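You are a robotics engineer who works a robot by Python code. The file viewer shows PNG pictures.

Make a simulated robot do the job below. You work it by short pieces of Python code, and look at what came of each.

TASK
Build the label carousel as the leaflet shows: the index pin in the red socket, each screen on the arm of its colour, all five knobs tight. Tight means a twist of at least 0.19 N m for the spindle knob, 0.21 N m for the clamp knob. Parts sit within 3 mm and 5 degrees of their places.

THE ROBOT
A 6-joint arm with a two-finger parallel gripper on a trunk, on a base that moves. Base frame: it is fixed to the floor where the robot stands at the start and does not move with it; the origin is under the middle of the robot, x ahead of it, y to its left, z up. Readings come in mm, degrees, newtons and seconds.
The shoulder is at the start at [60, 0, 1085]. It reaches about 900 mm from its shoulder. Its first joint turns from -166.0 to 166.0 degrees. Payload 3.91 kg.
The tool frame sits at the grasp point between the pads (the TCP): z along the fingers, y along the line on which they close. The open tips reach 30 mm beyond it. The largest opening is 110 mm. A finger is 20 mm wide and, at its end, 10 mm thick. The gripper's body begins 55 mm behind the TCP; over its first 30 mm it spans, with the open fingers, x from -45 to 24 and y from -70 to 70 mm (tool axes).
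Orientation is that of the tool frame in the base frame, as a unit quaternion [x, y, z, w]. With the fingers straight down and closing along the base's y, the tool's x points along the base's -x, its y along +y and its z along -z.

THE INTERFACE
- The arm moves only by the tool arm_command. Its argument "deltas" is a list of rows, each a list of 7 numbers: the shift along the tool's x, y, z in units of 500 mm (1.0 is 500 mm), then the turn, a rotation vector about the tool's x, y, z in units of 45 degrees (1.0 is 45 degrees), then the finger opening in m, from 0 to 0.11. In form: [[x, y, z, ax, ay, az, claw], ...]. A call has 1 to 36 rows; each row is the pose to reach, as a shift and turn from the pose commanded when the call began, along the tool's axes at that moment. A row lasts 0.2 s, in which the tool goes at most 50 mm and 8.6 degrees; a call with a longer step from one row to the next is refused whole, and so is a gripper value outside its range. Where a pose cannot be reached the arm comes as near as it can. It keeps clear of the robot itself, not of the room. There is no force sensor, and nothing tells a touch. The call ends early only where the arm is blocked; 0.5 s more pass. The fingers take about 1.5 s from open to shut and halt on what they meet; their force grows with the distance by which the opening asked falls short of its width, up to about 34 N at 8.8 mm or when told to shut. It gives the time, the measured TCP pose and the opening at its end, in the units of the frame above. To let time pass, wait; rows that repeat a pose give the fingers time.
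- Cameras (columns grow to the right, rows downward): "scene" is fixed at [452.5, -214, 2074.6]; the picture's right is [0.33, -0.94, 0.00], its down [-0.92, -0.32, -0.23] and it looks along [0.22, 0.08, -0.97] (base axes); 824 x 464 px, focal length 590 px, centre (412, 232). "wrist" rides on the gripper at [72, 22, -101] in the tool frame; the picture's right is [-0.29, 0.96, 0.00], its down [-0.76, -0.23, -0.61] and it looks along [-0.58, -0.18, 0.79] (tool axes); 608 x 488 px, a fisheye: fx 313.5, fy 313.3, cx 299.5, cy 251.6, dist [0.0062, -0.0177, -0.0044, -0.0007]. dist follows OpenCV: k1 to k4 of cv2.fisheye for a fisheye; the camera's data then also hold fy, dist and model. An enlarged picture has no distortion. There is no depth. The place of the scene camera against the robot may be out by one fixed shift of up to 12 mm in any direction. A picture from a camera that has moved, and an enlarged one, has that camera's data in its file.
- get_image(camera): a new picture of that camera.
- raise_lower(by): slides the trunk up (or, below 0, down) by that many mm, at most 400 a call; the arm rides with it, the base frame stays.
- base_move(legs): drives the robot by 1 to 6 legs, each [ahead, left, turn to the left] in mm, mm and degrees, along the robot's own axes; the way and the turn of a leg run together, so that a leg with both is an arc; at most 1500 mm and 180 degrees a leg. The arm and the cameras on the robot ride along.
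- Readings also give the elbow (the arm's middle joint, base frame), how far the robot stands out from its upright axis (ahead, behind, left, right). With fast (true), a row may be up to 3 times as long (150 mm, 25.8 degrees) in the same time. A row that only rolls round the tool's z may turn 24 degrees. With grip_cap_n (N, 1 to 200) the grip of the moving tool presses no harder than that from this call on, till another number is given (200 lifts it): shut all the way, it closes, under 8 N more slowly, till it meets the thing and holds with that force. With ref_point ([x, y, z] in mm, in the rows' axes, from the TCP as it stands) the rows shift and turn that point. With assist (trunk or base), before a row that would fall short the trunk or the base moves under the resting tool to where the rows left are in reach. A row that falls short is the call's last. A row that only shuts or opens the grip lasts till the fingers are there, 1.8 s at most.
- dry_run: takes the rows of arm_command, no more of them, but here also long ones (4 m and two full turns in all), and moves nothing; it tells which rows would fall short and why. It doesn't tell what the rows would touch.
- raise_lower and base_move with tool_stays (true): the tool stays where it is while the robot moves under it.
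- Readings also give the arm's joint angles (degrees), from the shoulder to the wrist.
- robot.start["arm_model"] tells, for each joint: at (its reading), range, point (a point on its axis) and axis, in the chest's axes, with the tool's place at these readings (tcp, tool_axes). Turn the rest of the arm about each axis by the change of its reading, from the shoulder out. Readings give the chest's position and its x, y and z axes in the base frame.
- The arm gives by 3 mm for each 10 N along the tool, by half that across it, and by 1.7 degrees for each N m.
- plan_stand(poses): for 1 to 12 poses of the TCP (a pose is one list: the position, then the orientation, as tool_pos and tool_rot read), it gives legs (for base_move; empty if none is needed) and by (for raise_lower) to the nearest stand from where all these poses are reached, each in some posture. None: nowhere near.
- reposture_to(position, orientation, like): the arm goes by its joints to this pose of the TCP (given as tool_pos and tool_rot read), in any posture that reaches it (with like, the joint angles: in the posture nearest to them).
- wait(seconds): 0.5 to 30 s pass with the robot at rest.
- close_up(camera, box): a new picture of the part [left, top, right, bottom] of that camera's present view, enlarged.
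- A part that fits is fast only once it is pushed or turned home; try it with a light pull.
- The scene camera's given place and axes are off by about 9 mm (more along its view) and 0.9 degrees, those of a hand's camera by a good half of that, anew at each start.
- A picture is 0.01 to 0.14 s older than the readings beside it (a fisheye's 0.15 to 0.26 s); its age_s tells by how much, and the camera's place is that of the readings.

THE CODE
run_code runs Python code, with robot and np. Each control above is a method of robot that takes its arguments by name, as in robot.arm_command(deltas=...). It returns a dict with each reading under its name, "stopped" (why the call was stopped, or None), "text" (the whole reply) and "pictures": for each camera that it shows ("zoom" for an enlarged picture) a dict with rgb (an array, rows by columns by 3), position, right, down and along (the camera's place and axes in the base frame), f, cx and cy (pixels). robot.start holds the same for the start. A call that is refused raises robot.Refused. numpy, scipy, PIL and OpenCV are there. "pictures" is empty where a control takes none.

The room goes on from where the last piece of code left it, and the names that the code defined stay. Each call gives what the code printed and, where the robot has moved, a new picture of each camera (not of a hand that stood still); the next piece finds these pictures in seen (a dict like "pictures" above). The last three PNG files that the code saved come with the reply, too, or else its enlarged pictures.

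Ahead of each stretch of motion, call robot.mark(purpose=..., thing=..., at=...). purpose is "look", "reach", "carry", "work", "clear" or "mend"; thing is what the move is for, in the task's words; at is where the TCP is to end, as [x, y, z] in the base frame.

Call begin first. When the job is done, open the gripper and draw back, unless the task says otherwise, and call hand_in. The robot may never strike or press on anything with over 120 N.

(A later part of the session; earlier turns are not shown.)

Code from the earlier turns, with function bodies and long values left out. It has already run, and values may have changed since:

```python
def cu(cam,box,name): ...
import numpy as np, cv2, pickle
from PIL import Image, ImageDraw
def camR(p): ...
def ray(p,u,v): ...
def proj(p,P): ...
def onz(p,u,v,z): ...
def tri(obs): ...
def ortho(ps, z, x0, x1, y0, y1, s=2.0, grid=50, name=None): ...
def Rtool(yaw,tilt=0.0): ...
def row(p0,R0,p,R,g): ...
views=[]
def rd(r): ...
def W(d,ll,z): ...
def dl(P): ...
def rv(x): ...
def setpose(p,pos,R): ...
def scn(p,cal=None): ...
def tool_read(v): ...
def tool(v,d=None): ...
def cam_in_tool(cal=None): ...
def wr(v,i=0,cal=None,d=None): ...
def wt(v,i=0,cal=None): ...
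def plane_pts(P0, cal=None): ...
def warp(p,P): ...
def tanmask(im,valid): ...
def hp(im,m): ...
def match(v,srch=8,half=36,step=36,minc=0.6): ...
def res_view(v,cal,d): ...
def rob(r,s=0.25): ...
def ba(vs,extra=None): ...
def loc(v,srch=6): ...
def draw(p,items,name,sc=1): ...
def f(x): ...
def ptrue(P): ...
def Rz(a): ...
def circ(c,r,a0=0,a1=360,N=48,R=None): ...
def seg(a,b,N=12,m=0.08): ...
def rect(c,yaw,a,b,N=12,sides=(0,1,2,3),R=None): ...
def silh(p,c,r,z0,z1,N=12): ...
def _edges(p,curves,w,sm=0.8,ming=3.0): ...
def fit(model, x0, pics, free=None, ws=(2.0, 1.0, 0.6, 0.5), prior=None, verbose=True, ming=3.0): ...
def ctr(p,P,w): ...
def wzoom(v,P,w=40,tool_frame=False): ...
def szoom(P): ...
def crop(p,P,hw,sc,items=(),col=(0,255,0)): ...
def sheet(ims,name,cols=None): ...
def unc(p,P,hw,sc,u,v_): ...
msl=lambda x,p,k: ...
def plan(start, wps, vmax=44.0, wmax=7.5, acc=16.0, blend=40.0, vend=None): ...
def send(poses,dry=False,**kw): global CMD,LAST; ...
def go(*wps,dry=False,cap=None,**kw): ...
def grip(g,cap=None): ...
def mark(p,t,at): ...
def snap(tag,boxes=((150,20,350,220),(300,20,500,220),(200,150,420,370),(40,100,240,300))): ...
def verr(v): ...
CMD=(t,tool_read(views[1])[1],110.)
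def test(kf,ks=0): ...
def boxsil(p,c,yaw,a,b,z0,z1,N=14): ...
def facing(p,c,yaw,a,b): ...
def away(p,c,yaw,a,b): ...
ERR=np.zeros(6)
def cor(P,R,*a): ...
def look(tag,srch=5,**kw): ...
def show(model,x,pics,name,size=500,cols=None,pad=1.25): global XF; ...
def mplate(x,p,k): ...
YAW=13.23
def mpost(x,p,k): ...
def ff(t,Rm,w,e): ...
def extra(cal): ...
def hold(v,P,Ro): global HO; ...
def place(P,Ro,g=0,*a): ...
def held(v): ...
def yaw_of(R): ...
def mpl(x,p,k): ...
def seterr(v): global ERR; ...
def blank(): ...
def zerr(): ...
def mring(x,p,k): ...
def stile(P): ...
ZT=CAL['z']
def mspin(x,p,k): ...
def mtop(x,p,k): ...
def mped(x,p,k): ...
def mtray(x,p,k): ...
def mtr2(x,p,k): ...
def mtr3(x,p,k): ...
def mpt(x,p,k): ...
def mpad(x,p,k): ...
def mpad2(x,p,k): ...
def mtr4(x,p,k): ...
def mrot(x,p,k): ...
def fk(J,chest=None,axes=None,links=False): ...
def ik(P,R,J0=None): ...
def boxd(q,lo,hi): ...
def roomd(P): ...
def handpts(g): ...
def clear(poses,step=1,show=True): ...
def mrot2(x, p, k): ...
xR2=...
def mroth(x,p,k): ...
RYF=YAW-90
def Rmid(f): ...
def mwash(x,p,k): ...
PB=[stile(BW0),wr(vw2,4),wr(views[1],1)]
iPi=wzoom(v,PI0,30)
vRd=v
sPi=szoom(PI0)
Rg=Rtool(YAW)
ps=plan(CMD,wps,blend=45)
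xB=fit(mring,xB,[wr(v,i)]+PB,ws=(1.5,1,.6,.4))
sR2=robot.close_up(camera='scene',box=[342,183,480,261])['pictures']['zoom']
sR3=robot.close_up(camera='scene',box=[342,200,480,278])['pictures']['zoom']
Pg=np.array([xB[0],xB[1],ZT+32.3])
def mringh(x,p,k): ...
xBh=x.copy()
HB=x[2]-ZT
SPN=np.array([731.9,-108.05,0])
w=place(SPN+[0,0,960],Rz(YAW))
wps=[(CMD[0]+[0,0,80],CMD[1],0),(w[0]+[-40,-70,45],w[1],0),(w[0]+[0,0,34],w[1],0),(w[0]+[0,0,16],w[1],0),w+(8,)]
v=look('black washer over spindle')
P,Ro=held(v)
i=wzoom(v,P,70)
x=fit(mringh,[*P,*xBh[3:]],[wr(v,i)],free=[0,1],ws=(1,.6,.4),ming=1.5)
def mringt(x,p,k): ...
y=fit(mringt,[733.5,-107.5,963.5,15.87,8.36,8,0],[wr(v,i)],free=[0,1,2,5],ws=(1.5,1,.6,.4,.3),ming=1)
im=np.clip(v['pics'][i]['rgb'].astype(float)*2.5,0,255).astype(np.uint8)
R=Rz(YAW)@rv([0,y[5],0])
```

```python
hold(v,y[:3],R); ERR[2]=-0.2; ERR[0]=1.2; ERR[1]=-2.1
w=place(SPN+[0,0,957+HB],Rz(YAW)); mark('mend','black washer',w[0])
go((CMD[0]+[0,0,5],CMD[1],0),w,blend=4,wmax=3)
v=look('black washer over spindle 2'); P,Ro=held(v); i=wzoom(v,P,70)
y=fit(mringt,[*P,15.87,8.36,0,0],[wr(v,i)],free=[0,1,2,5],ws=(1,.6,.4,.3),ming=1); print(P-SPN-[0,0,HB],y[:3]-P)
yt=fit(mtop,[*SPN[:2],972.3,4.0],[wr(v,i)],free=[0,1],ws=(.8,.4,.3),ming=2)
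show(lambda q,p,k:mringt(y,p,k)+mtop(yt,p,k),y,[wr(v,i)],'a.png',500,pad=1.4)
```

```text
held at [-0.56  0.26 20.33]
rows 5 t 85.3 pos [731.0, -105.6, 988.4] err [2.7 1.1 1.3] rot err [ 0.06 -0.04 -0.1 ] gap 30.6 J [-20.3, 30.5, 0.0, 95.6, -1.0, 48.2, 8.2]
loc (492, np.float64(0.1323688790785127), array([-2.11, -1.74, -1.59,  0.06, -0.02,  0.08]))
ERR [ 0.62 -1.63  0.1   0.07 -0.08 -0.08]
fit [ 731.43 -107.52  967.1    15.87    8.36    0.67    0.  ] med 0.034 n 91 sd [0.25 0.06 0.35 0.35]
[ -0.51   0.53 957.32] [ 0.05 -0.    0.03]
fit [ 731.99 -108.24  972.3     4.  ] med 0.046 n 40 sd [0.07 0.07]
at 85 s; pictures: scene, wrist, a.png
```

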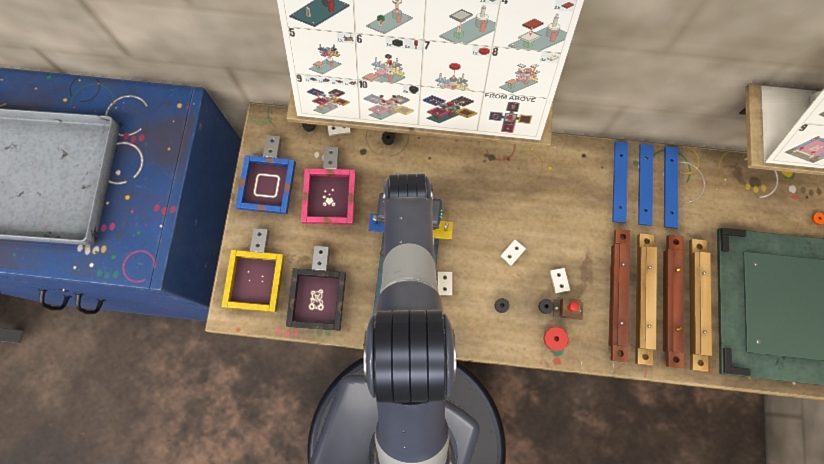

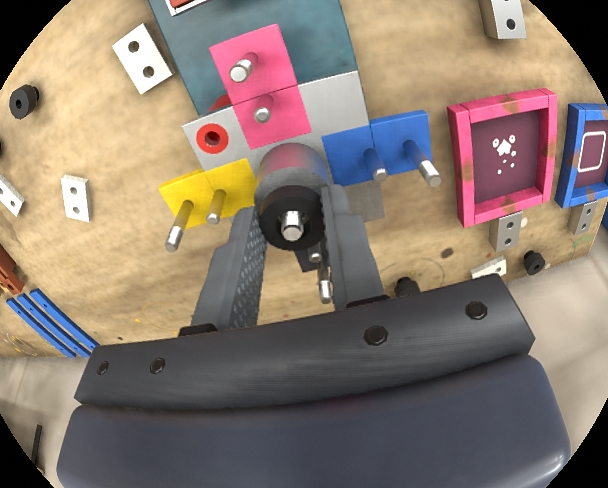

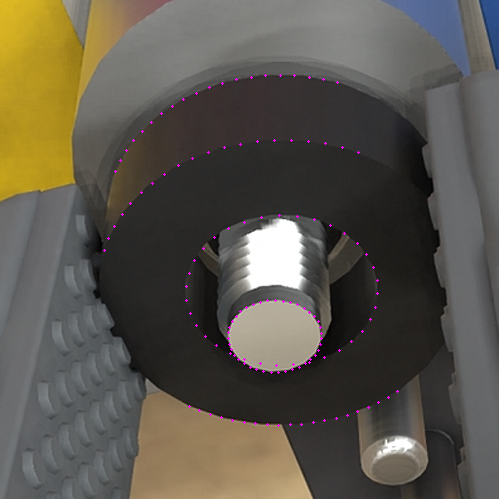

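```python
SPN=np.array([731.95,-108.15,0])
mark('carry','black washer',CMD[0]-[0,0,11])
go(place(SPN+[0,0,955.6+HB],Rz(YAW),0,2))
v=look('black washer 3'); P,Ro=held(v); e=P-SPN-[0,0,HB]; print(e)
if np.hypot(*e[:2])<0.7:
    go((CMD[0]+[-e[0]*.6,-e[1]*.6,-1.5],CMD[1],0,2),(CMD[0]+[-e[0]*.6,-e[1]*.6,946.4-e[2]],CMD[1],0,4),blend=1)
    v=look('black washer down'); P,Ro=held(v)
i=wzoom(v,P,70)
y=fit(mringt,[*P,15.87,8.36,0,0],[wr(v,i)],free=[0,1,2,5],ws=(1,.6,.4,.3),ming=1); print(P-SPN-[0,0,HB],y[:3]-P)
show(mringt,y,[wr(v,i)],'a.png',500,pad=1.6)
```

```text
rows 1 t 85.8 pos [729.1, -108.3, 985.8] err [ 0.2 -1.   0.4] rot err [ 0.05  0.07 -0.1 ] gap 30.6 J [-20.2, 30.7, 0.0, 95.7, -1.0, 47.9, 8.1]
loc (489, np.float64(0.12877150081618538), array([-1.21, -0.36,  0.67,  0.03,  0.02,  0.04]))
ERR [-0.03 -1.38  1.54  0.06 -0.06 -0.07]
[ -0.59   0.3  957.05]
rows 4 t 86.8 pos [730.2, -108.1, 976.2] err [ 1.  -0.6  1.4] rot err [ 0.06 -0.04 -0.1 ] gap 30.6 J [-20.1, 31.7, 0.0, 96.1, -0.9, 46.5, 8.0]
loc (465, np.float64(0.13576631351543256), array([-1.28, -1.57,  1.88, -0.04,  0.16, -0.04]))
ERR [ 0.13 -1.57  3.97  0.1  -0.02 -0.09]
fit [ 731.89 -108.21  958.6    15.87    8.36    0.82    0.  ] med 0.045 n 86 sd [0.31 0.07 0.44 0.42]
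[ -0.09  -0.05 948.83] [ 0.04 -0.01  0.02]
at 87 s; pictures: scene, wrist, a.png
```

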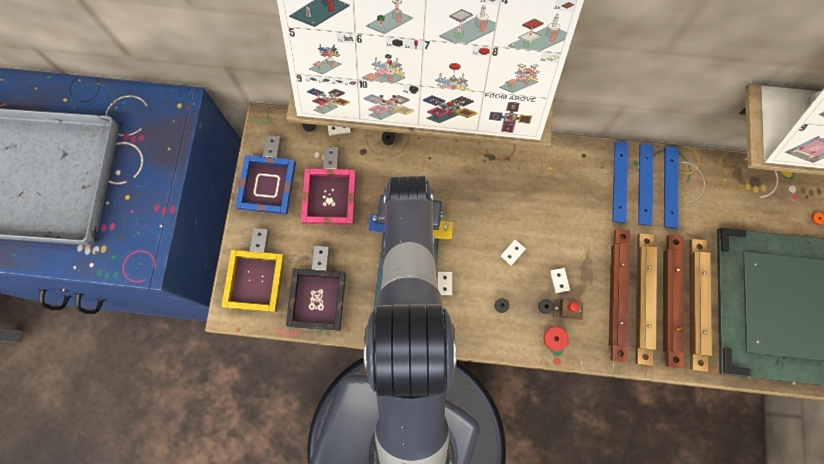

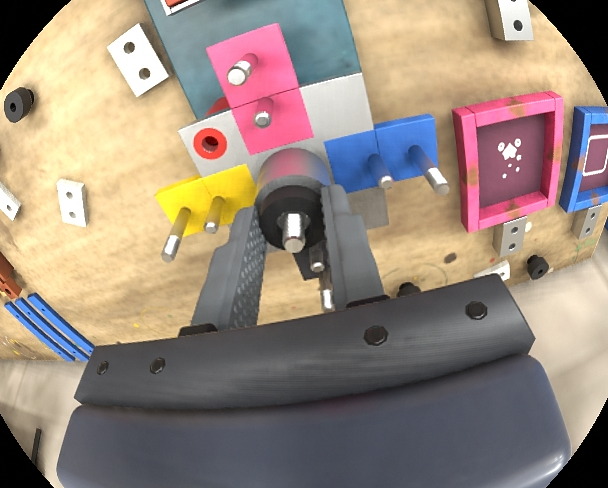

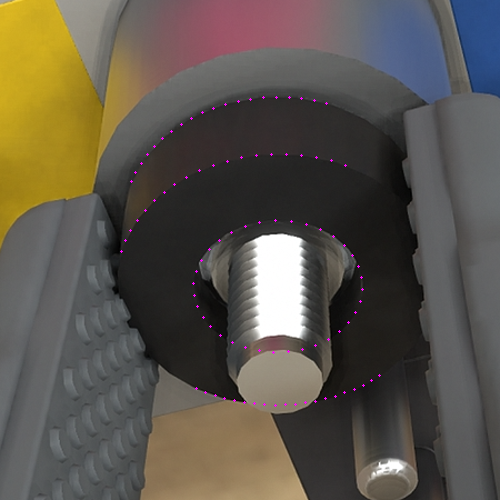

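```python
a=wr(vRd,iPi); b=scn(sPi)
c,e=tri([(a,347,292),(b,410,229)]); print('pin top',c,e,c[2]-ZT)
h,e=tri([(a,244,162),(b,337,285)]); print('holder top',h,e,h[2]-ZT)
def mpin(x,p,k): return silh(p,x[:2],x[3],x[2]-19,x[2]-3) if p['position'][2]<1900 else [circ(x[:3]-[0,0,1.2],x[3],-130,50,24)]
xPi=fit(mpin,[*c,9.],[a,b],free=[0,1,3],ws=(1,.6,.4))
# hole of the rotor and socket
vB=v; iH=wzoom(v,[705.3,-151,912],40)
xH=fit(mring,[705.5,-150.7,916.6,9.34,4.5],[wr(v,iH),scn(sR2)],ws=(1,.6,.4)); show(mring,xH,[wr(v,iH),scn(sR2)],'b.png',450,pad=1.5)
mark('clear','black washer',CMD[0]+[0,0,50])
send([(CMD[0]+[0,0,-1.5],CMD[1],0),(CMD[0]+[0,0,-1.5],CMD[1],42)])
Rg=Rtool(YAW); Pg=np.array([xPi[0],xPi[1],c[2]-17+30]); ERR[:3]=[0.3,-0.3,1]
mark('reach','index pin',Pg)
go((CMD[0]+[0,0,55],CMD[1],42),cor(Pg+[0,20,95],Rg,36),cor(Pg+[0,0,35],Rg,34),blend=50)
v=look('above pin',srch=6); i=wzoom(v,c-[0,0,12],60)
xPi=fit(mpin,xPi,[a,b,wr(v,i)],free=[0,1,3],ws=(1,.6,.4)); show(mpin,xPi,[wr(v,i)],'a.png',500,pad=3)
```

```text
pin top [ 687.9  -465.98  903.32] [0.07 0.07] 52.20687322742856
holder top [ 666.35 -452.87  880.59] [0.3 0.3] 29.48064010880387
fit [ 687.8  -465.91  903.32    8.94] med 0.057 n 48 sd [0.04 0.12 0.04]
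fit [ 705.22 -150.72  916.61    9.43    4.68] med 0.061 n 216 sd [0.08 0.06 0.2  0.03 0.04]
rows 2 t 87.7 pos [730.4, -110.5, 973.1] err [ 1.2 -3.  -0.2] rot err [ 0.16  0.09 -0.1 ] gap 42.2 J [-20.0, 32.1, 0.0, 96.3, -0.9, 46.0, 7.9]
rows 13 t 91.4 pos [688.8, -465.7, 950.7] err [ 1.3 -0.1  0.4] rot err [-0.07 -0.13 -0.16] gap 35.3 J [30.0, 35.4, 0.0, 95.5, 0.2, 48.8, -43.1]
loc (301, np.float64(0.10823485096591412), array([-1.24,  0.36,  1.01, -0.08,  0.07, -0.04]))
ERR [ 0.24  0.12  1.46 -0.1  -0.17 -0.12]
fit [ 687.79 -465.76  903.32    8.94] med 0.025 n 72 sd [0.04 0.04 0.03]
at 91 s; pictures: scene, wrist, b.png, a.png
```

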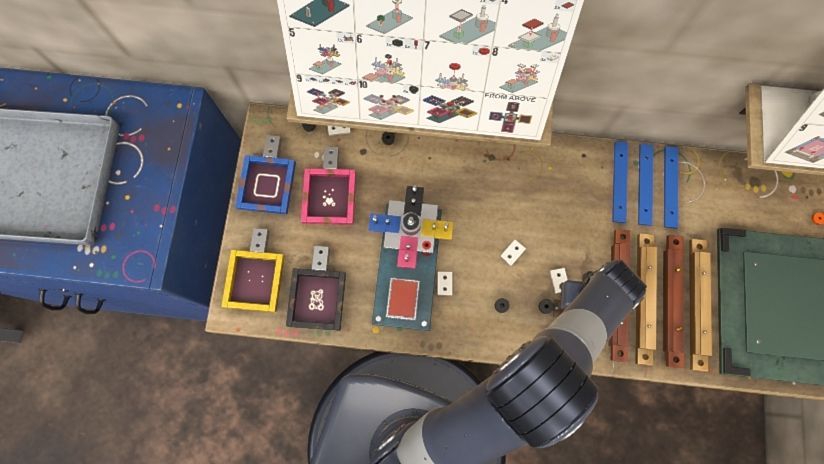

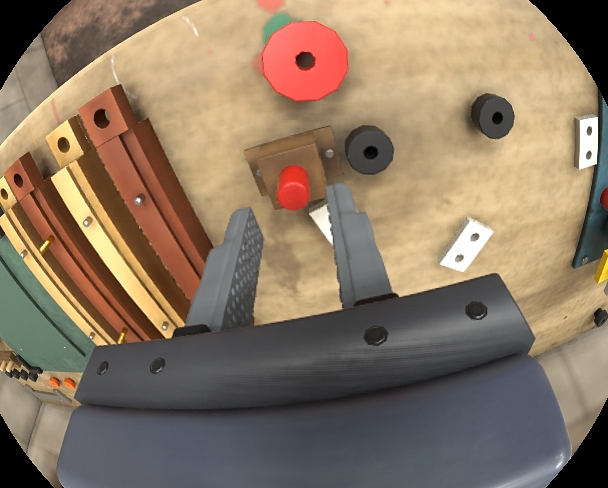

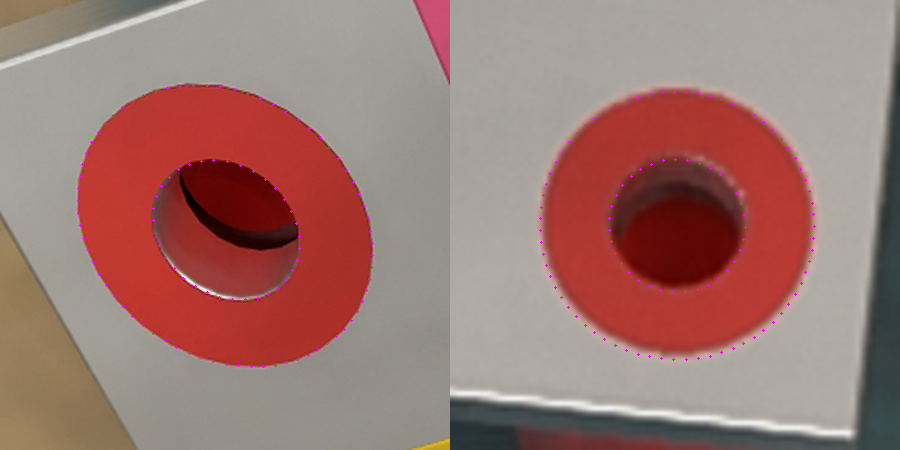

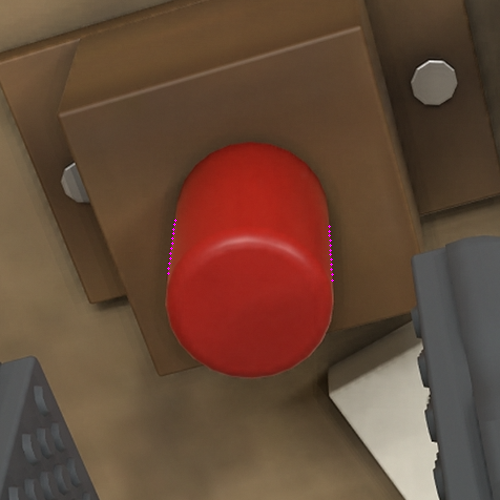

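```python
vP=v; iRK=wzoom(v,ptrue([614,-463,878]),70); iK1=wzoom(v,ptrue([641,-341,878]),45); iK2=wzoom(v,ptrue([670,-426,878]),45); iSB=wzoom(v,ptrue([757,-332,867]),45)
Pg=np.array([xPi[0],xPi[1],886+30])
go(cor(Pg+[0,0,12],Rg,30),cor(Pg,Rg,30,10)); grip(0,cap=25)
v=look('pin gripped'); i=wzoom(v,xPi[:3]-[0,0,12],55)
def mpin2(x,p,k):
    R=Rz(x[6])@rv([0,x[4],0]); c=x[:3]; a=np.degrees(np.arctan2(*(R.T@(p['position']-c))[1::-1]))
    return [circ(c-1.2*R[:,2],x[3],a+110,a+250,24,R),circ(c-x[5]*R[:,2],x[3],a-65,a+45,24,R)]
x=fit(mpin2,[*xPi[:3],8.94,0,22.3,YAW],[wr(v,i)],free=[0,1,5],ws=(1.5,1,.6,.4)); xPh=x.copy(); show(mpin2,x,[wr(v,i)],'a.png',400,pad=1.6)
hold(v,x[:3],Rz(YAW))
HOLE=np.array([705.2,-150.8,916.6]); ERR[:3]=[0.7,-2,0.3]
w=place(HOLE+[0,0,22.7+30+5],Rz(YAW+45))
mark('carry','index pin',w[0]-[0,0,35])
wps=[(CMD[0]+[0,0,45],CMD[1],0,18),(CMD[0]+[0,10,110],CMD[1],0),(w[0]+[-10,-60,45],w[1],0),(w[0]+[0,0,30],w[1],0),w+(10,)]
ps=plan(CMD,wps,blend=28); clear(ps); send(ps)
v=look('pin over hole'); P,Ro=held(v); i=wzoom(v,P-[0,0,30],70)
x=fit(mpin2,[*P,8.94,0,xPh[5],YAW+45],[wr(v,i)],free=[0,1],ws=(1,.6,.4)); print(P-HOLE,x[:3]-P)
Image.fromarray(v['pics'][i]['rgb']).save('b.png')
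z=szoom(P-[0,0,30]); Image.fromarray(z['rgb']).save('c.png')
```

```text
rows 4 t 92.6 pos [687.5, -467.5, 916.0] err [-0.  -1.6  1.5] rot err [-0.09 -0.01 -0.16] gap 30.8 J [30.0, 39.9, 0.0, 96.4, 0.2, 43.7, -43.1]
rows 1 t 94.0 pos [687.3, -467.9, 916.5] err [-0.2 -2.   2. ] rot err [ 0.01  0.11 -0.16] gap 16.7 J [30.0, 39.9, 0.0, 96.3, 0.1, 43.9, -43.1]
loc (221, np.float64(0.09397620701109588), array([-0.88,  2.71, -0.69, -0.11,  0.01,  0.07]))
ERR [ 0.35  0.97  0.75 -0.08  0.07 -0.13]
fit [ 688.61 -464.91  903.32    8.94    0.     24.16   13.23] med 0.026 n 41 sd [0.08 0.1  0.2 ]
held at [-0.69 -0.16 11.97]
clear hand/neck/wrist/forearm/elbow/ikerr [ 72. 106. 107. 115. 386.  -0.] Jmin [-15.  21.   0.  94.   0.  45. -50.] Jmax [ 30.  38.   0. 101.   0.  60. -43.] max step [6. 4. 0. 3. 0. 5. 5.]
rows 16 t 98.4 pos [704.9, -150.4, 984.7] err [ 0.9 -1.1 -1.3] rot err [-0.08  0.01 -0.1 ] gap 16.7 J [-15.2, 28.5, 0.0, 99.0, 0.2, 52.3, -42.7]
loc (376, np.float64(0.09986855097832859), array([-1.28,  0.04,  0.47, -0.04,  0.04, -0.07]))
ERR [-0.04 -0.65  0.02  0.04  0.01 -0.18]
fit [ 704.52 -149.35  974.02    8.94    0.     24.16   58.23] med 0.027 n 41 sd [0.07 0.08]
[-0.72  1.38 57.42] [0.04 0.07 0.  ]
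at 98 s; pictures: scene, wrist, a.png, b.png, c.png
```

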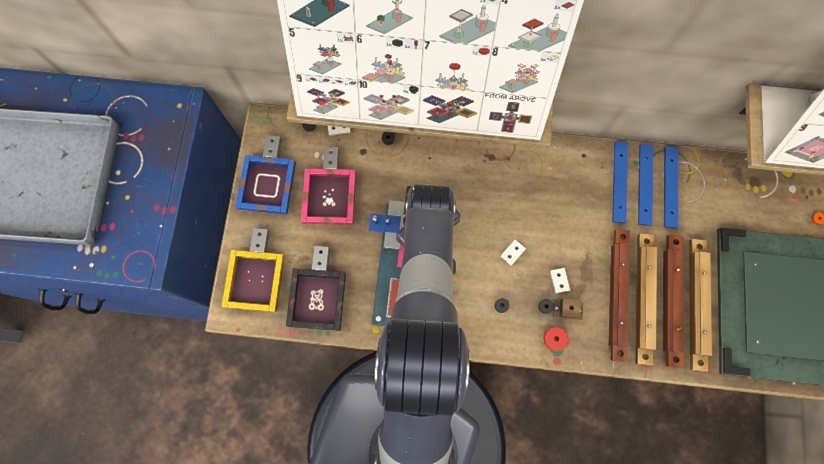

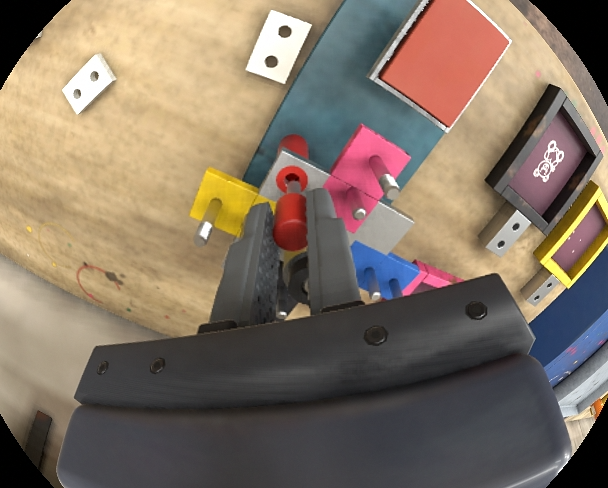

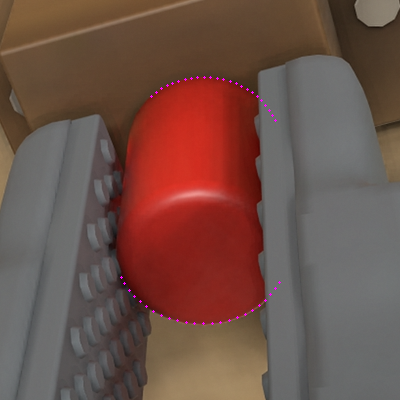

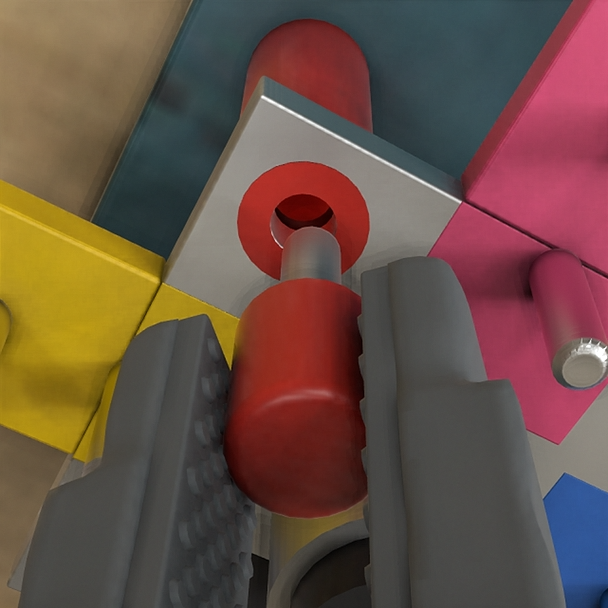

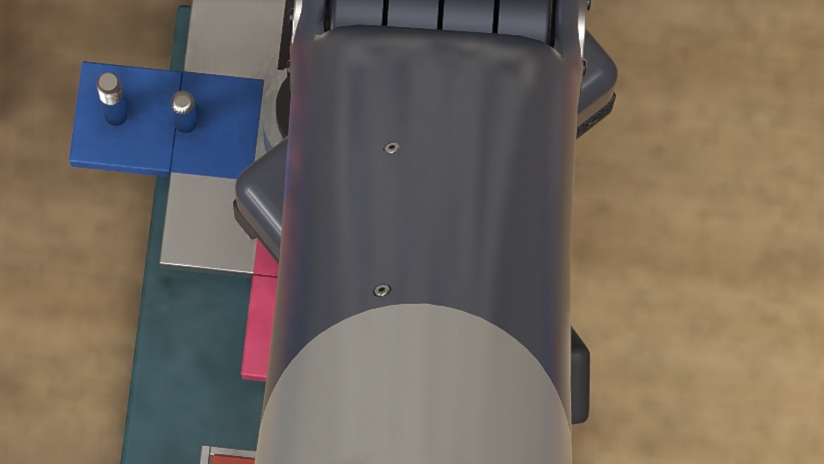

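```python
vPg=views[-2]; vPh=v; iPh=i
iPa=5
def mpin3(x,p,k):
    # x: cx,cy,ztop,R,tilt,L,yaw,rho
    R=Rz(x[6])@rv([0,x[4],0]); c=x[:3]; q=R.T@(p['position']-c); a=np.arctan2(q[1],q[0]); rho=x[7]; out=[]
    for zc,a0,a1,sg in((-rho,110,250,1),(-x[5]+rho,-60,60 if k<3 else 40,-1)):
        if sg<0 and p['position'][2]>1900: a0,a1=-80,80
        t=a+np.radians(np.linspace(a0,a1,24)); e=np.stack([np.cos(t),np.sin(t),0*t],-1); C=e*(x[3]-rho)+[0,0,zc]
        d=C-q; d/=np.linalg.norm(d,axis=1,keepdims=True); de=(d*e).sum(1); nrm=e*(-d[:,2:3])+np.array([0,0,1.])*de[:,None]; nrm/=np.linalg.norm(nrm,axis=1,keepdims=True)
        out.append(c+(C+rho*nrm)@R.T)
    if k<3 and p['position'][2]<1900: out+=silh(p,x[:2],x[3],x[2]-19,x[2]-3)
    return out
PP=[wr(vP,iPa),wr(vRd,iPi),scn(sPi)]
x3=fit(mpin3,[687.8,-465.8,903.5,8.94,0,23,YAW,1.3],PP,free=[0,1,2,3,5],ws=(1.2,.8,.5,.3)); show(mpin3,x3,PP,'a.png',400,pad=1.3)
x4=fit(lambda x,p,k:mpin3(x,p,3),x3,[wr(vPg,5)],free=[0,1,4],ws=(1.2,.8,.5,.3))
hold(vPg,x4[:3],Rz(YAW)@rv([0,x4[4],0])); P,Ro=held(v)
i2_=wzoom(v,P-[0,0,45],30); p=wr(v,i2_)
def mshank(x,p,k):
    R=Ro; c=np.array([x[0],x[1],x[2]]); a=np.degrees(np.arctan2(*(R.T@(p['position']-c))[1::-1]))
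    return silh(p,x[:2],x[3],x[2]+2,x[2]+8)+[circ(c,x[3]-.5,a-40,a+40,14,R)]
tipc=P-48*Ro[:,2]; print(P,tipc)
yH=fit(mring,xH,[p],free=[0,1],ws=(1,.6,.4))
I,o=crop(p,tipc,290,1.3,[tipc,P-45*Ro[:,2],P-51*Ro[:,2]]+mring(yH,p,0)); I.save('b.png'); print(o)
```

```text
fit [ 687.73 -465.72  904.51    8.91    0.     23.99   13.23    1.3 ] med 0.048 n 191 sd [0.03 0.04 0.06 0.03 0.08]
fit [ 687.52 -464.79  904.51    8.91    0.42   23.99   13.23    1.3 ] med 0.022 n 41 sd [0.13 0.1  0.47]
held at [ 0.33  0.2  10.77]
[ 703.63 -150.1   975.22] [ 703.52 -150.28  927.22]
fit [ 705.19 -150.57  916.61    9.43    4.68] med 0.02 n 90 sd [0.04 0.04]
(16, 4, 1.3)
at 98 s; pictures: a.png, b.png
```

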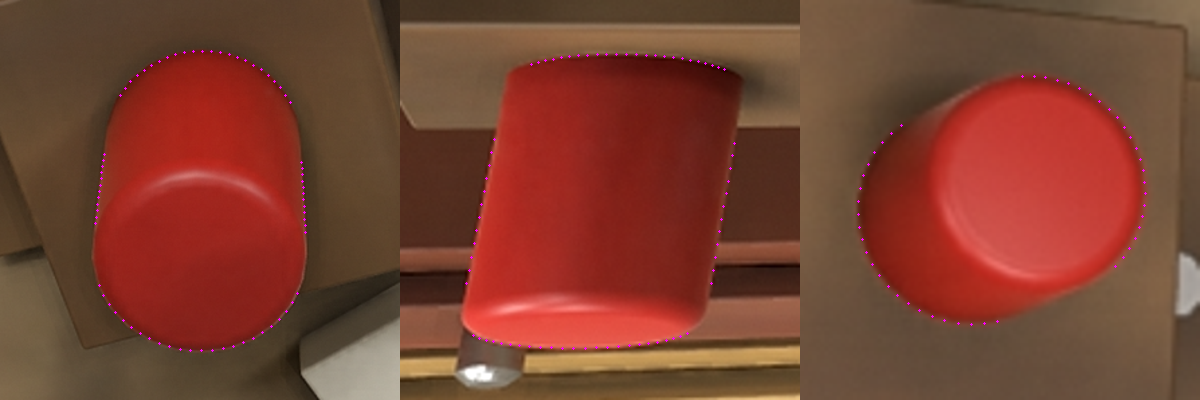

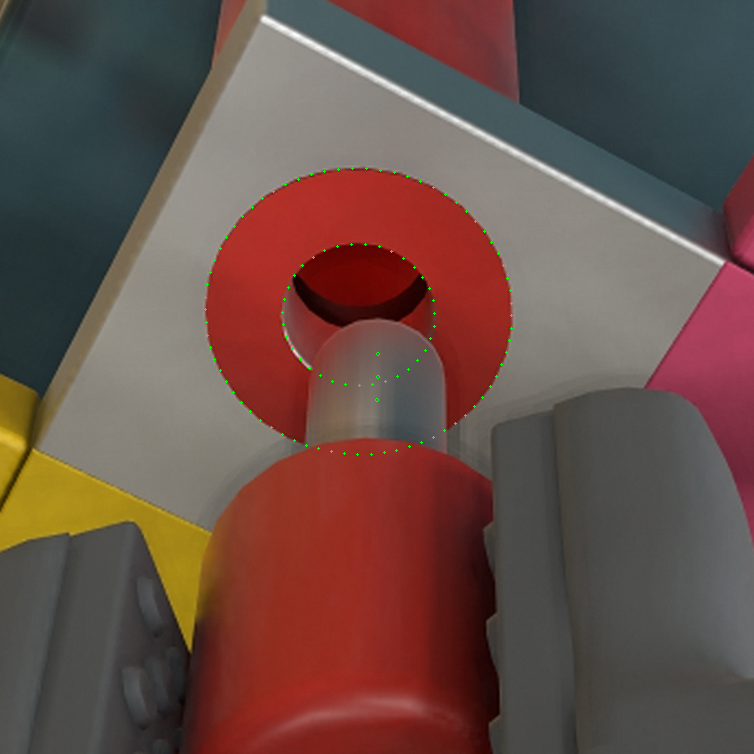

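```python
lib11=r'''
def settle(T,Ro,tag,tol=0.55,tries=2,g=0,speed=4):
    # bring the held part's reference point to T; look; repeat only if it is off by more than tol
    for k in range(tries):
        go(place(T,Ro,g,speed)); v=look(tag); P,R_=held(v); e=P-T; print(' e',e)
        if np.hypot(*e[:2])<tol: break
    return v,e
'''
open('lib11.py','w').write(lib11); exec(lib11)
HOLE=np.array([705.2,-150.65,916.6]); Rf=Rz(YAW+45)
v,e=settle(HOLE+[0,0,50+2.5],Rf,'pin near hole',tol=0.7)
c0=CMD[0].copy()
go((c0+[-.6*e[0],-.6*e[1],-2-e[2]],CMD[1],0,2),(c0+[-.6*e[0],-.6*e[1],-7.5-e[2]],CMD[1],0,3),blend=1)
v=look('pin entering'); P,Ro=held(v); print(P-HOLE-[0,0,50]); i=wzoom(v,P-[0,0,25],60)
x=fit(lambda x,p,k:mpin3(x,p,3),[*P,8.91,0,24,YAW+45,1.3],[wr(v,i)],free=[0,1,4],ws=(1.2,.8,.5,.3)); print(x[:3]-P)
Image.fromarray(v['pics'][i]['rgb']).save('a.png')
```

```text
rows 2 t 99.1 pos [707.9, -151.3, 979.0] err [ 2.4 -1.4 -0.9] rot err [-0.44  0.23 -0.1 ] gap 16.7 J [-15.1, 29.3, 0.0, 98.9, 0.2, 51.6, -42.9]
loc (366, np.float64(0.09519446734179837), array([-2.4 ,  0.15,  1.7 , -0.12,  0.08, -0.01]))
ERR [-0.32 -0.73  2.06 -0.32  0.24 -0.18]
 e [-0.3  -0.12  2.05]
rows 4 t 100.3 pos [707.4, -149.8, 970.7] err [1.7 0.  0.4] rot err [-0.44  0.23 -0.1 ] gap 16.7 J [-15.2, 30.5, 0.0, 99.4, 0.2, 50.0, -42.8]
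loc (335, np.float64(0.10365026699426494), array([-0.72,  0.29,  0.33, -0.07, -0.01,  0.01]))
ERR [ 0.08 -0.65  0.93 -0.31  0.22 -0.18]
[ 0.27  0.03 -6.13]
fit [ 705.46 -150.63  960.47    8.91    0.15   24.     58.23    1.3 ] med 0.015 n 41 sd [0.09 0.12 0.47]
[-0.02 -0.01  0.  ]
at 100 s; pictures: scene, wrist, a.png
```

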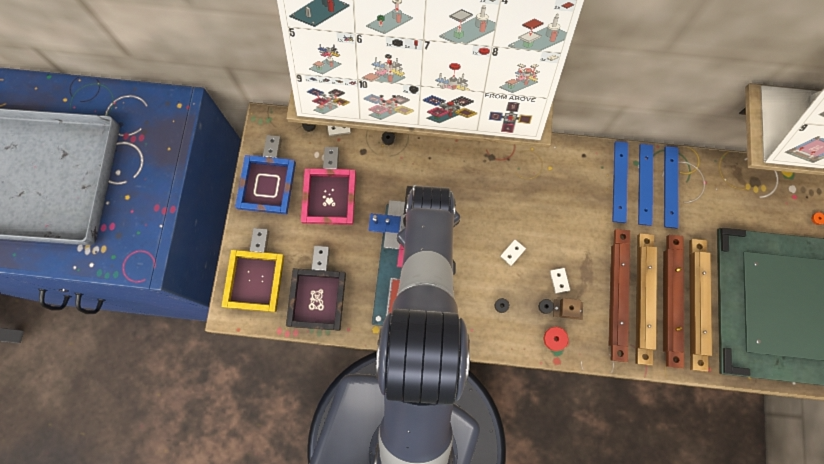

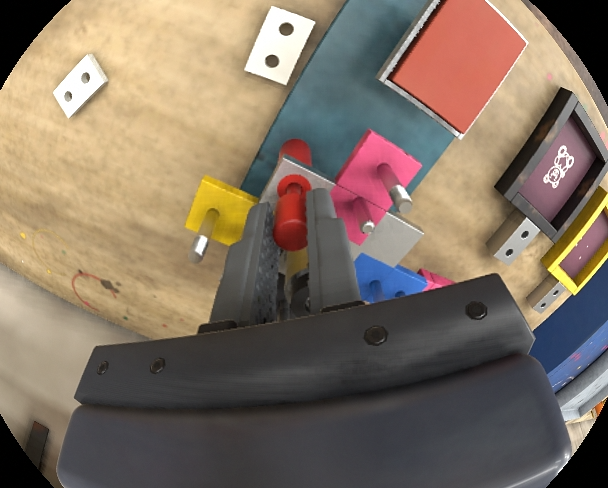

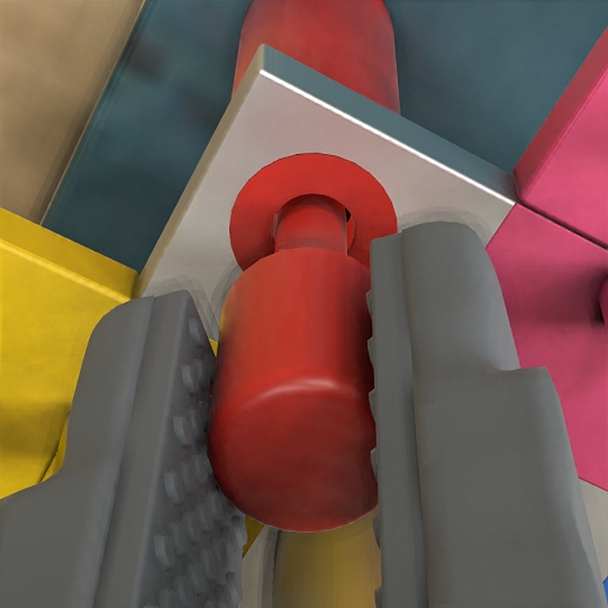

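```python
go((CMD[0]+[-0.2,-0.3,-9],CMD[1],0,4))
v=look('pin in socket'); P,Ro=held(v); e=P-HOLE-[0,0,24]; print(e)
if e[2]<13:
    go((CMD[0]+[0,0,-e[2]-1.2],CMD[1],0,5))
    v=look('pin home'); P,Ro=held(v); print(P-HOLE-[0,0,24])
i=wzoom(v,P-[0,0,15],60)
x=fit(lambda x,p,k:mpin3(x,p,3),[*P,8.91,0,24,YAW+45,1.3],[wr(v,i)],free=[0,1,4],ws=(1.2,.8,.5,.3)); print(x[:3]-P)
Image.fromarray(v['pics'][i]['rgb']).save('a.png')
# red knob
def poly(c,r,a0,N=12,M=4,R=None):
    R=np.eye(3) if R is None else R; a=np.radians(a0+np.arange(N+1)*360/N); V=np.asarray(c,float)+np.stack([r*np.cos(a),r*np.sin(a),0*a],-1)@R.T
    return [seg(V[k],V[k+1],M,0.2) for k in range(N)]
RK0=ptrue([614,-463,878])
a=wr(vP,iRK); sheet([Image.fromarray(a['rgb']),crop(stile(RK0),RK0,100,3)],'b.png')
j=[k for k,q in enumerate(vRd['pics'])]; p=wr(vRd,4); sheet([crop(wr(vRd,0),RK0,30,10),crop(wr(views[0],1),RK0,100,3),crop(wr(views[2],4),RK0,150,2)],'c.png')
```

```text
rows 3 t 101.3 pos [707.1, -151.1, 962.8] err [ 1.6 -1.   1.5] rot err [-0.28  0.18 -0.1 ] gap 16.7 J [-15.0, 31.5, 0.0, 99.8, 0.3, 48.5, -43.0]
loc (320, np.float64(0.09649261373931495), array([-1.25,  0.32,  0.01, -0.1 ,  0.13,  0.02]))
ERR [ 0.25 -0.61  1.11 -0.38  0.32 -0.18]
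[ 0.23 -0.24 11.05]
rows 3 t 102.3 pos [706.2, -152.1, 950.7] err [ 0.7 -2.   1.6] rot err [-0.02 -0.06 -0.16] gap 16.7 J [-15.1, 32.8, 0.0, 100.5, 0.3, 46.2, -43.0]
loc (280, np.float64(0.0976291495328212), array([-1.05, -0.22,  0.07, -0.14,  0.54, -0.04]))
ERR [ 0.24 -1.12  1.81 -0.25  0.31 -0.17]
[ 0.22 -0.73 -0.5 ]
fit [ 705.45 -151.01  940.1     8.91    2.05   24.     58.23    1.3 ] med 0.074 n 38 sd [0.12 0.22 0.85]
[0.03 0.37 0.  ]
at 102 s; pictures: scene, wrist, a.png, b.png, c.png
```

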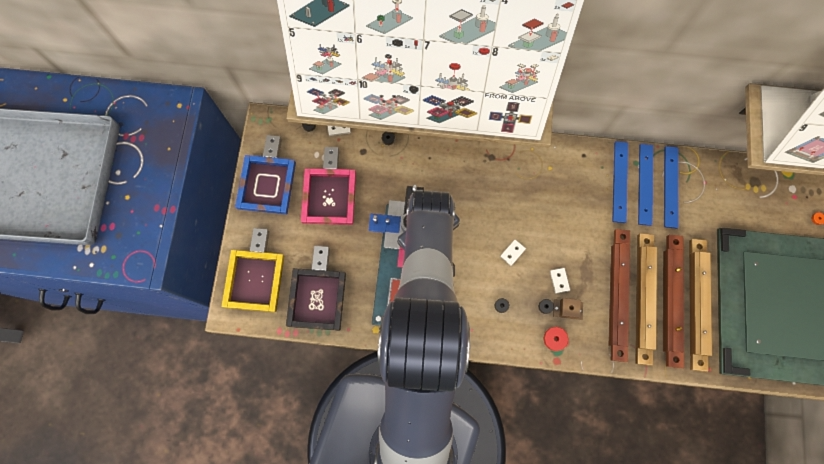

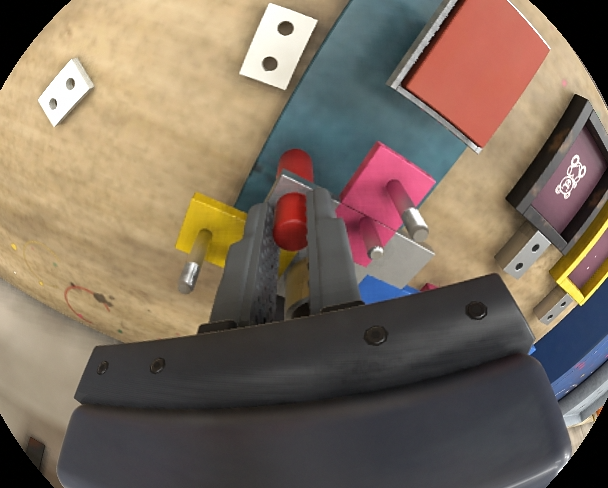

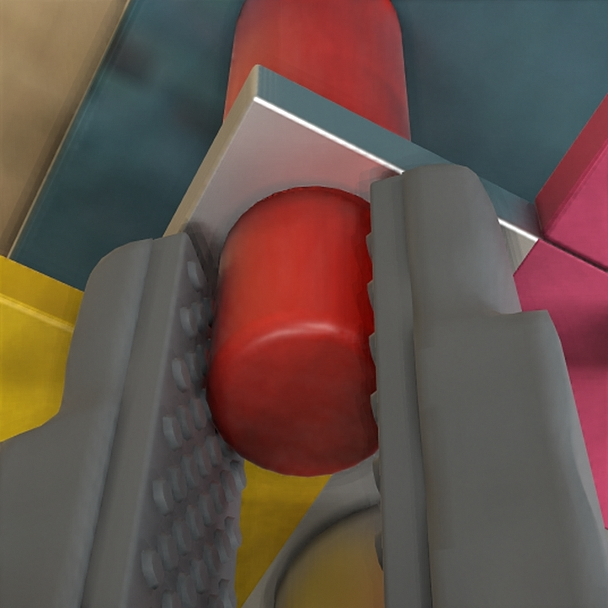

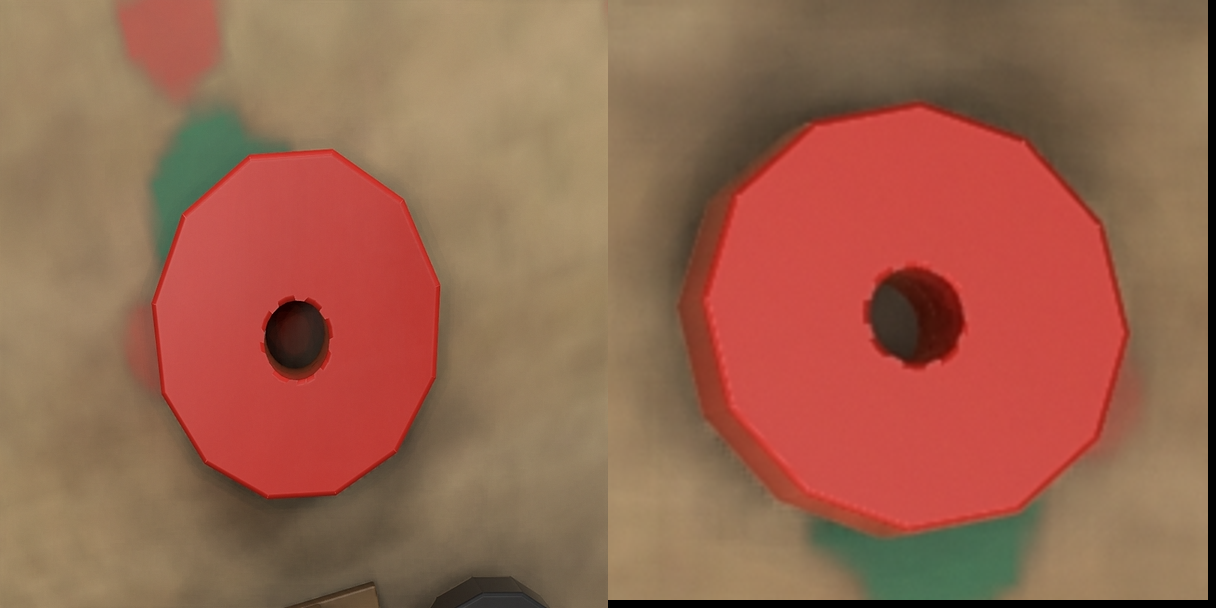

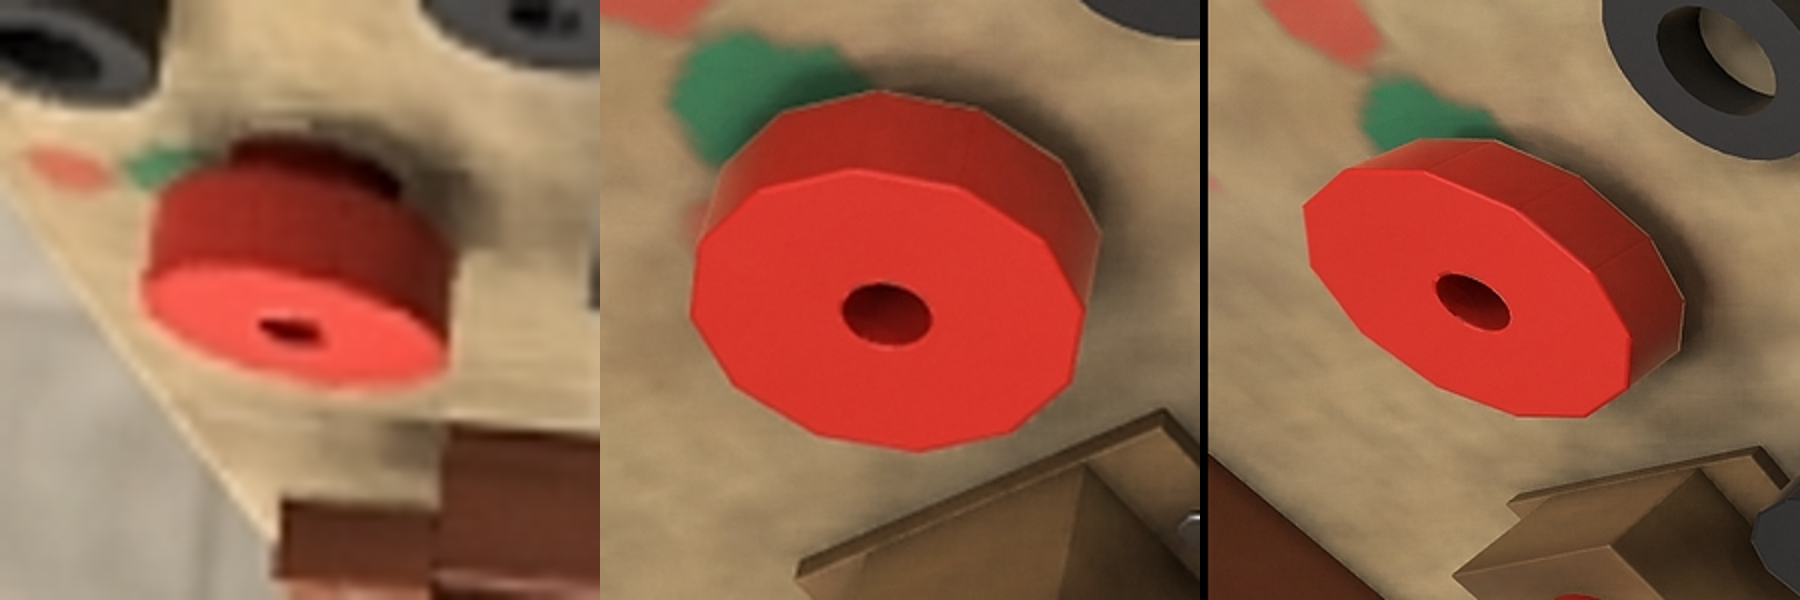

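```python
lib12=r'''
def poly(c,r,a0,N=12,M=4,R=None):
    R=np.eye(3) if R is None else R; a=np.radians(a0+np.arange(N+1)*360/N); V=np.asarray(c,float)+np.stack([r*np.cos(a),r*np.sin(a),0*a],-1)@R.T
    return [seg(V[k],V[k+1],M,0.2) for k in range(N)]
def mknob(x,p,k): return poly(x[:3],x[4],x[3])+[circ(x[:3],x[5],N=24)]
'''
open('lib12.py','w').write(lib12); exec(lib12)
a=wr(vP,iRK); b=stile(RK0); a0=wr(views[0],1); a2=wr(views[2],4)
c,e=tri([(a,297,340),unc(b,RK0,100,3,915-608,317),unc(a0,RK0,100,3,888-600,316),unc(a2,RK0,150,2,1473-1208,301)]); print(c,e,c[2]-ZT)
vtx=onz(a,440,287,c[2])-c; ph=np.degrees(np.arctan2(vtx[1],vtx[0]))%30; print(np.linalg.norm(vtx),ph)
PK=[a,b,a0,a2]
xRK=fit(mknob,[*c,ph,24,5],PK,ws=(1,.6,.4)); show(mknob,xRK,PK,'a.png',330)
lo,e=tri([unc(a0,RK0,100,3,880-600,92),unc(a2,RK0,150,2,1493-1208,141)]); print('lower edge',lo-xRK[:3],e)
psi=xRK[3]+15; psi+=30*round((55-psi)/30); print(psi)
mark('clear','index pin',CMD[0]+[0,0,65]); grip(28)
Rg=Rtool(psi); Pg=np.array([xRK[0],xRK[1],xRK[2]-12+30]); ERR[:3]=[0.3,0.3,1]
mark('reach','spindle knob',Pg)
wps=[(CMD[0]+[0,0,70],CMD[1],28),cor(Pg+[0,25,105],Rg,58),cor(Pg+[0,0,35],Rg,60)]
ps=plan(CMD,wps,blend=45); clear(ps); send(ps)
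v=look('above red knob',srch=6); i=wzoom(v,xRK[:3],80)
xRK=fit(mknob,xRK,[wr(v,i)]+PK,ws=(1,.6,.4)); show(mknob,xRK,[wr(v,i)],'b.png',500,pad=2)
sR2=robot.close_up(camera='scene',box=[342,190,480,268])['pictures']['zoom']; Image.fromarray(sR2['rgb']).save('c.png')
```

```text
[ 619.43 -455.55  873.93] [0.27 0.16 0.42 0.63] 22.824800050317094
23.433607353689638 13.334851576723523
fit [ 619.82 -455.76  873.     14.75   23.91    5.32] med 0.072 n 288 sd [0.03 0.03 0.05 0.42 0.02 0.04]
lower edge [-24.23   7.86 -10.92] [0.4 0.4]
59.746384462272694
rows 1 t 102.9 pos [707.3, -152.2, 948.7] err [ 1.8 -2.1 -0.4] rot err [-0.02 -0.06 -0.16] gap 27.4 J [-15.0, 32.9, 0.0, 100.4, 0.3, 46.1, -43.0]
clear hand/neck/wrist/forearm/elbow/ikerr [ 71. 105.  98. 106. 380.  -0.] Jmin [-15.  19.   0.  99.   0.  39. -94.] Jmax [ 34.  32.   0. 110.   1.  57. -43.] max step [7. 5. 0. 4. 0. 6. 8.]
rows 12 t 105.8 pos [619.5, -457.7, 925.1] err [-0.  -1.6  0.1] rot err [-0.14 -0.06 -0.19] gap 60.2 J [34.2, 32.0, 0.0, 108.6, 0.0, 39.2, -93.6]
loc (146, np.float64(0.1229518159511116), array([-0.22,  2.06,  0.7 ,  0.12,  0.13, -0.  ]))
ERR [-0.27  0.61  1.92 -0.03  0.03 -0.22]
fit [ 619.8  -455.76  873.     14.73   23.9     5.31] med 0.064 n 357 sd [0.02 0.02 0.05 0.39 0.02 0.03]
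at 106 s; pictures: scene, wrist, a.png, b.png, c.png
```

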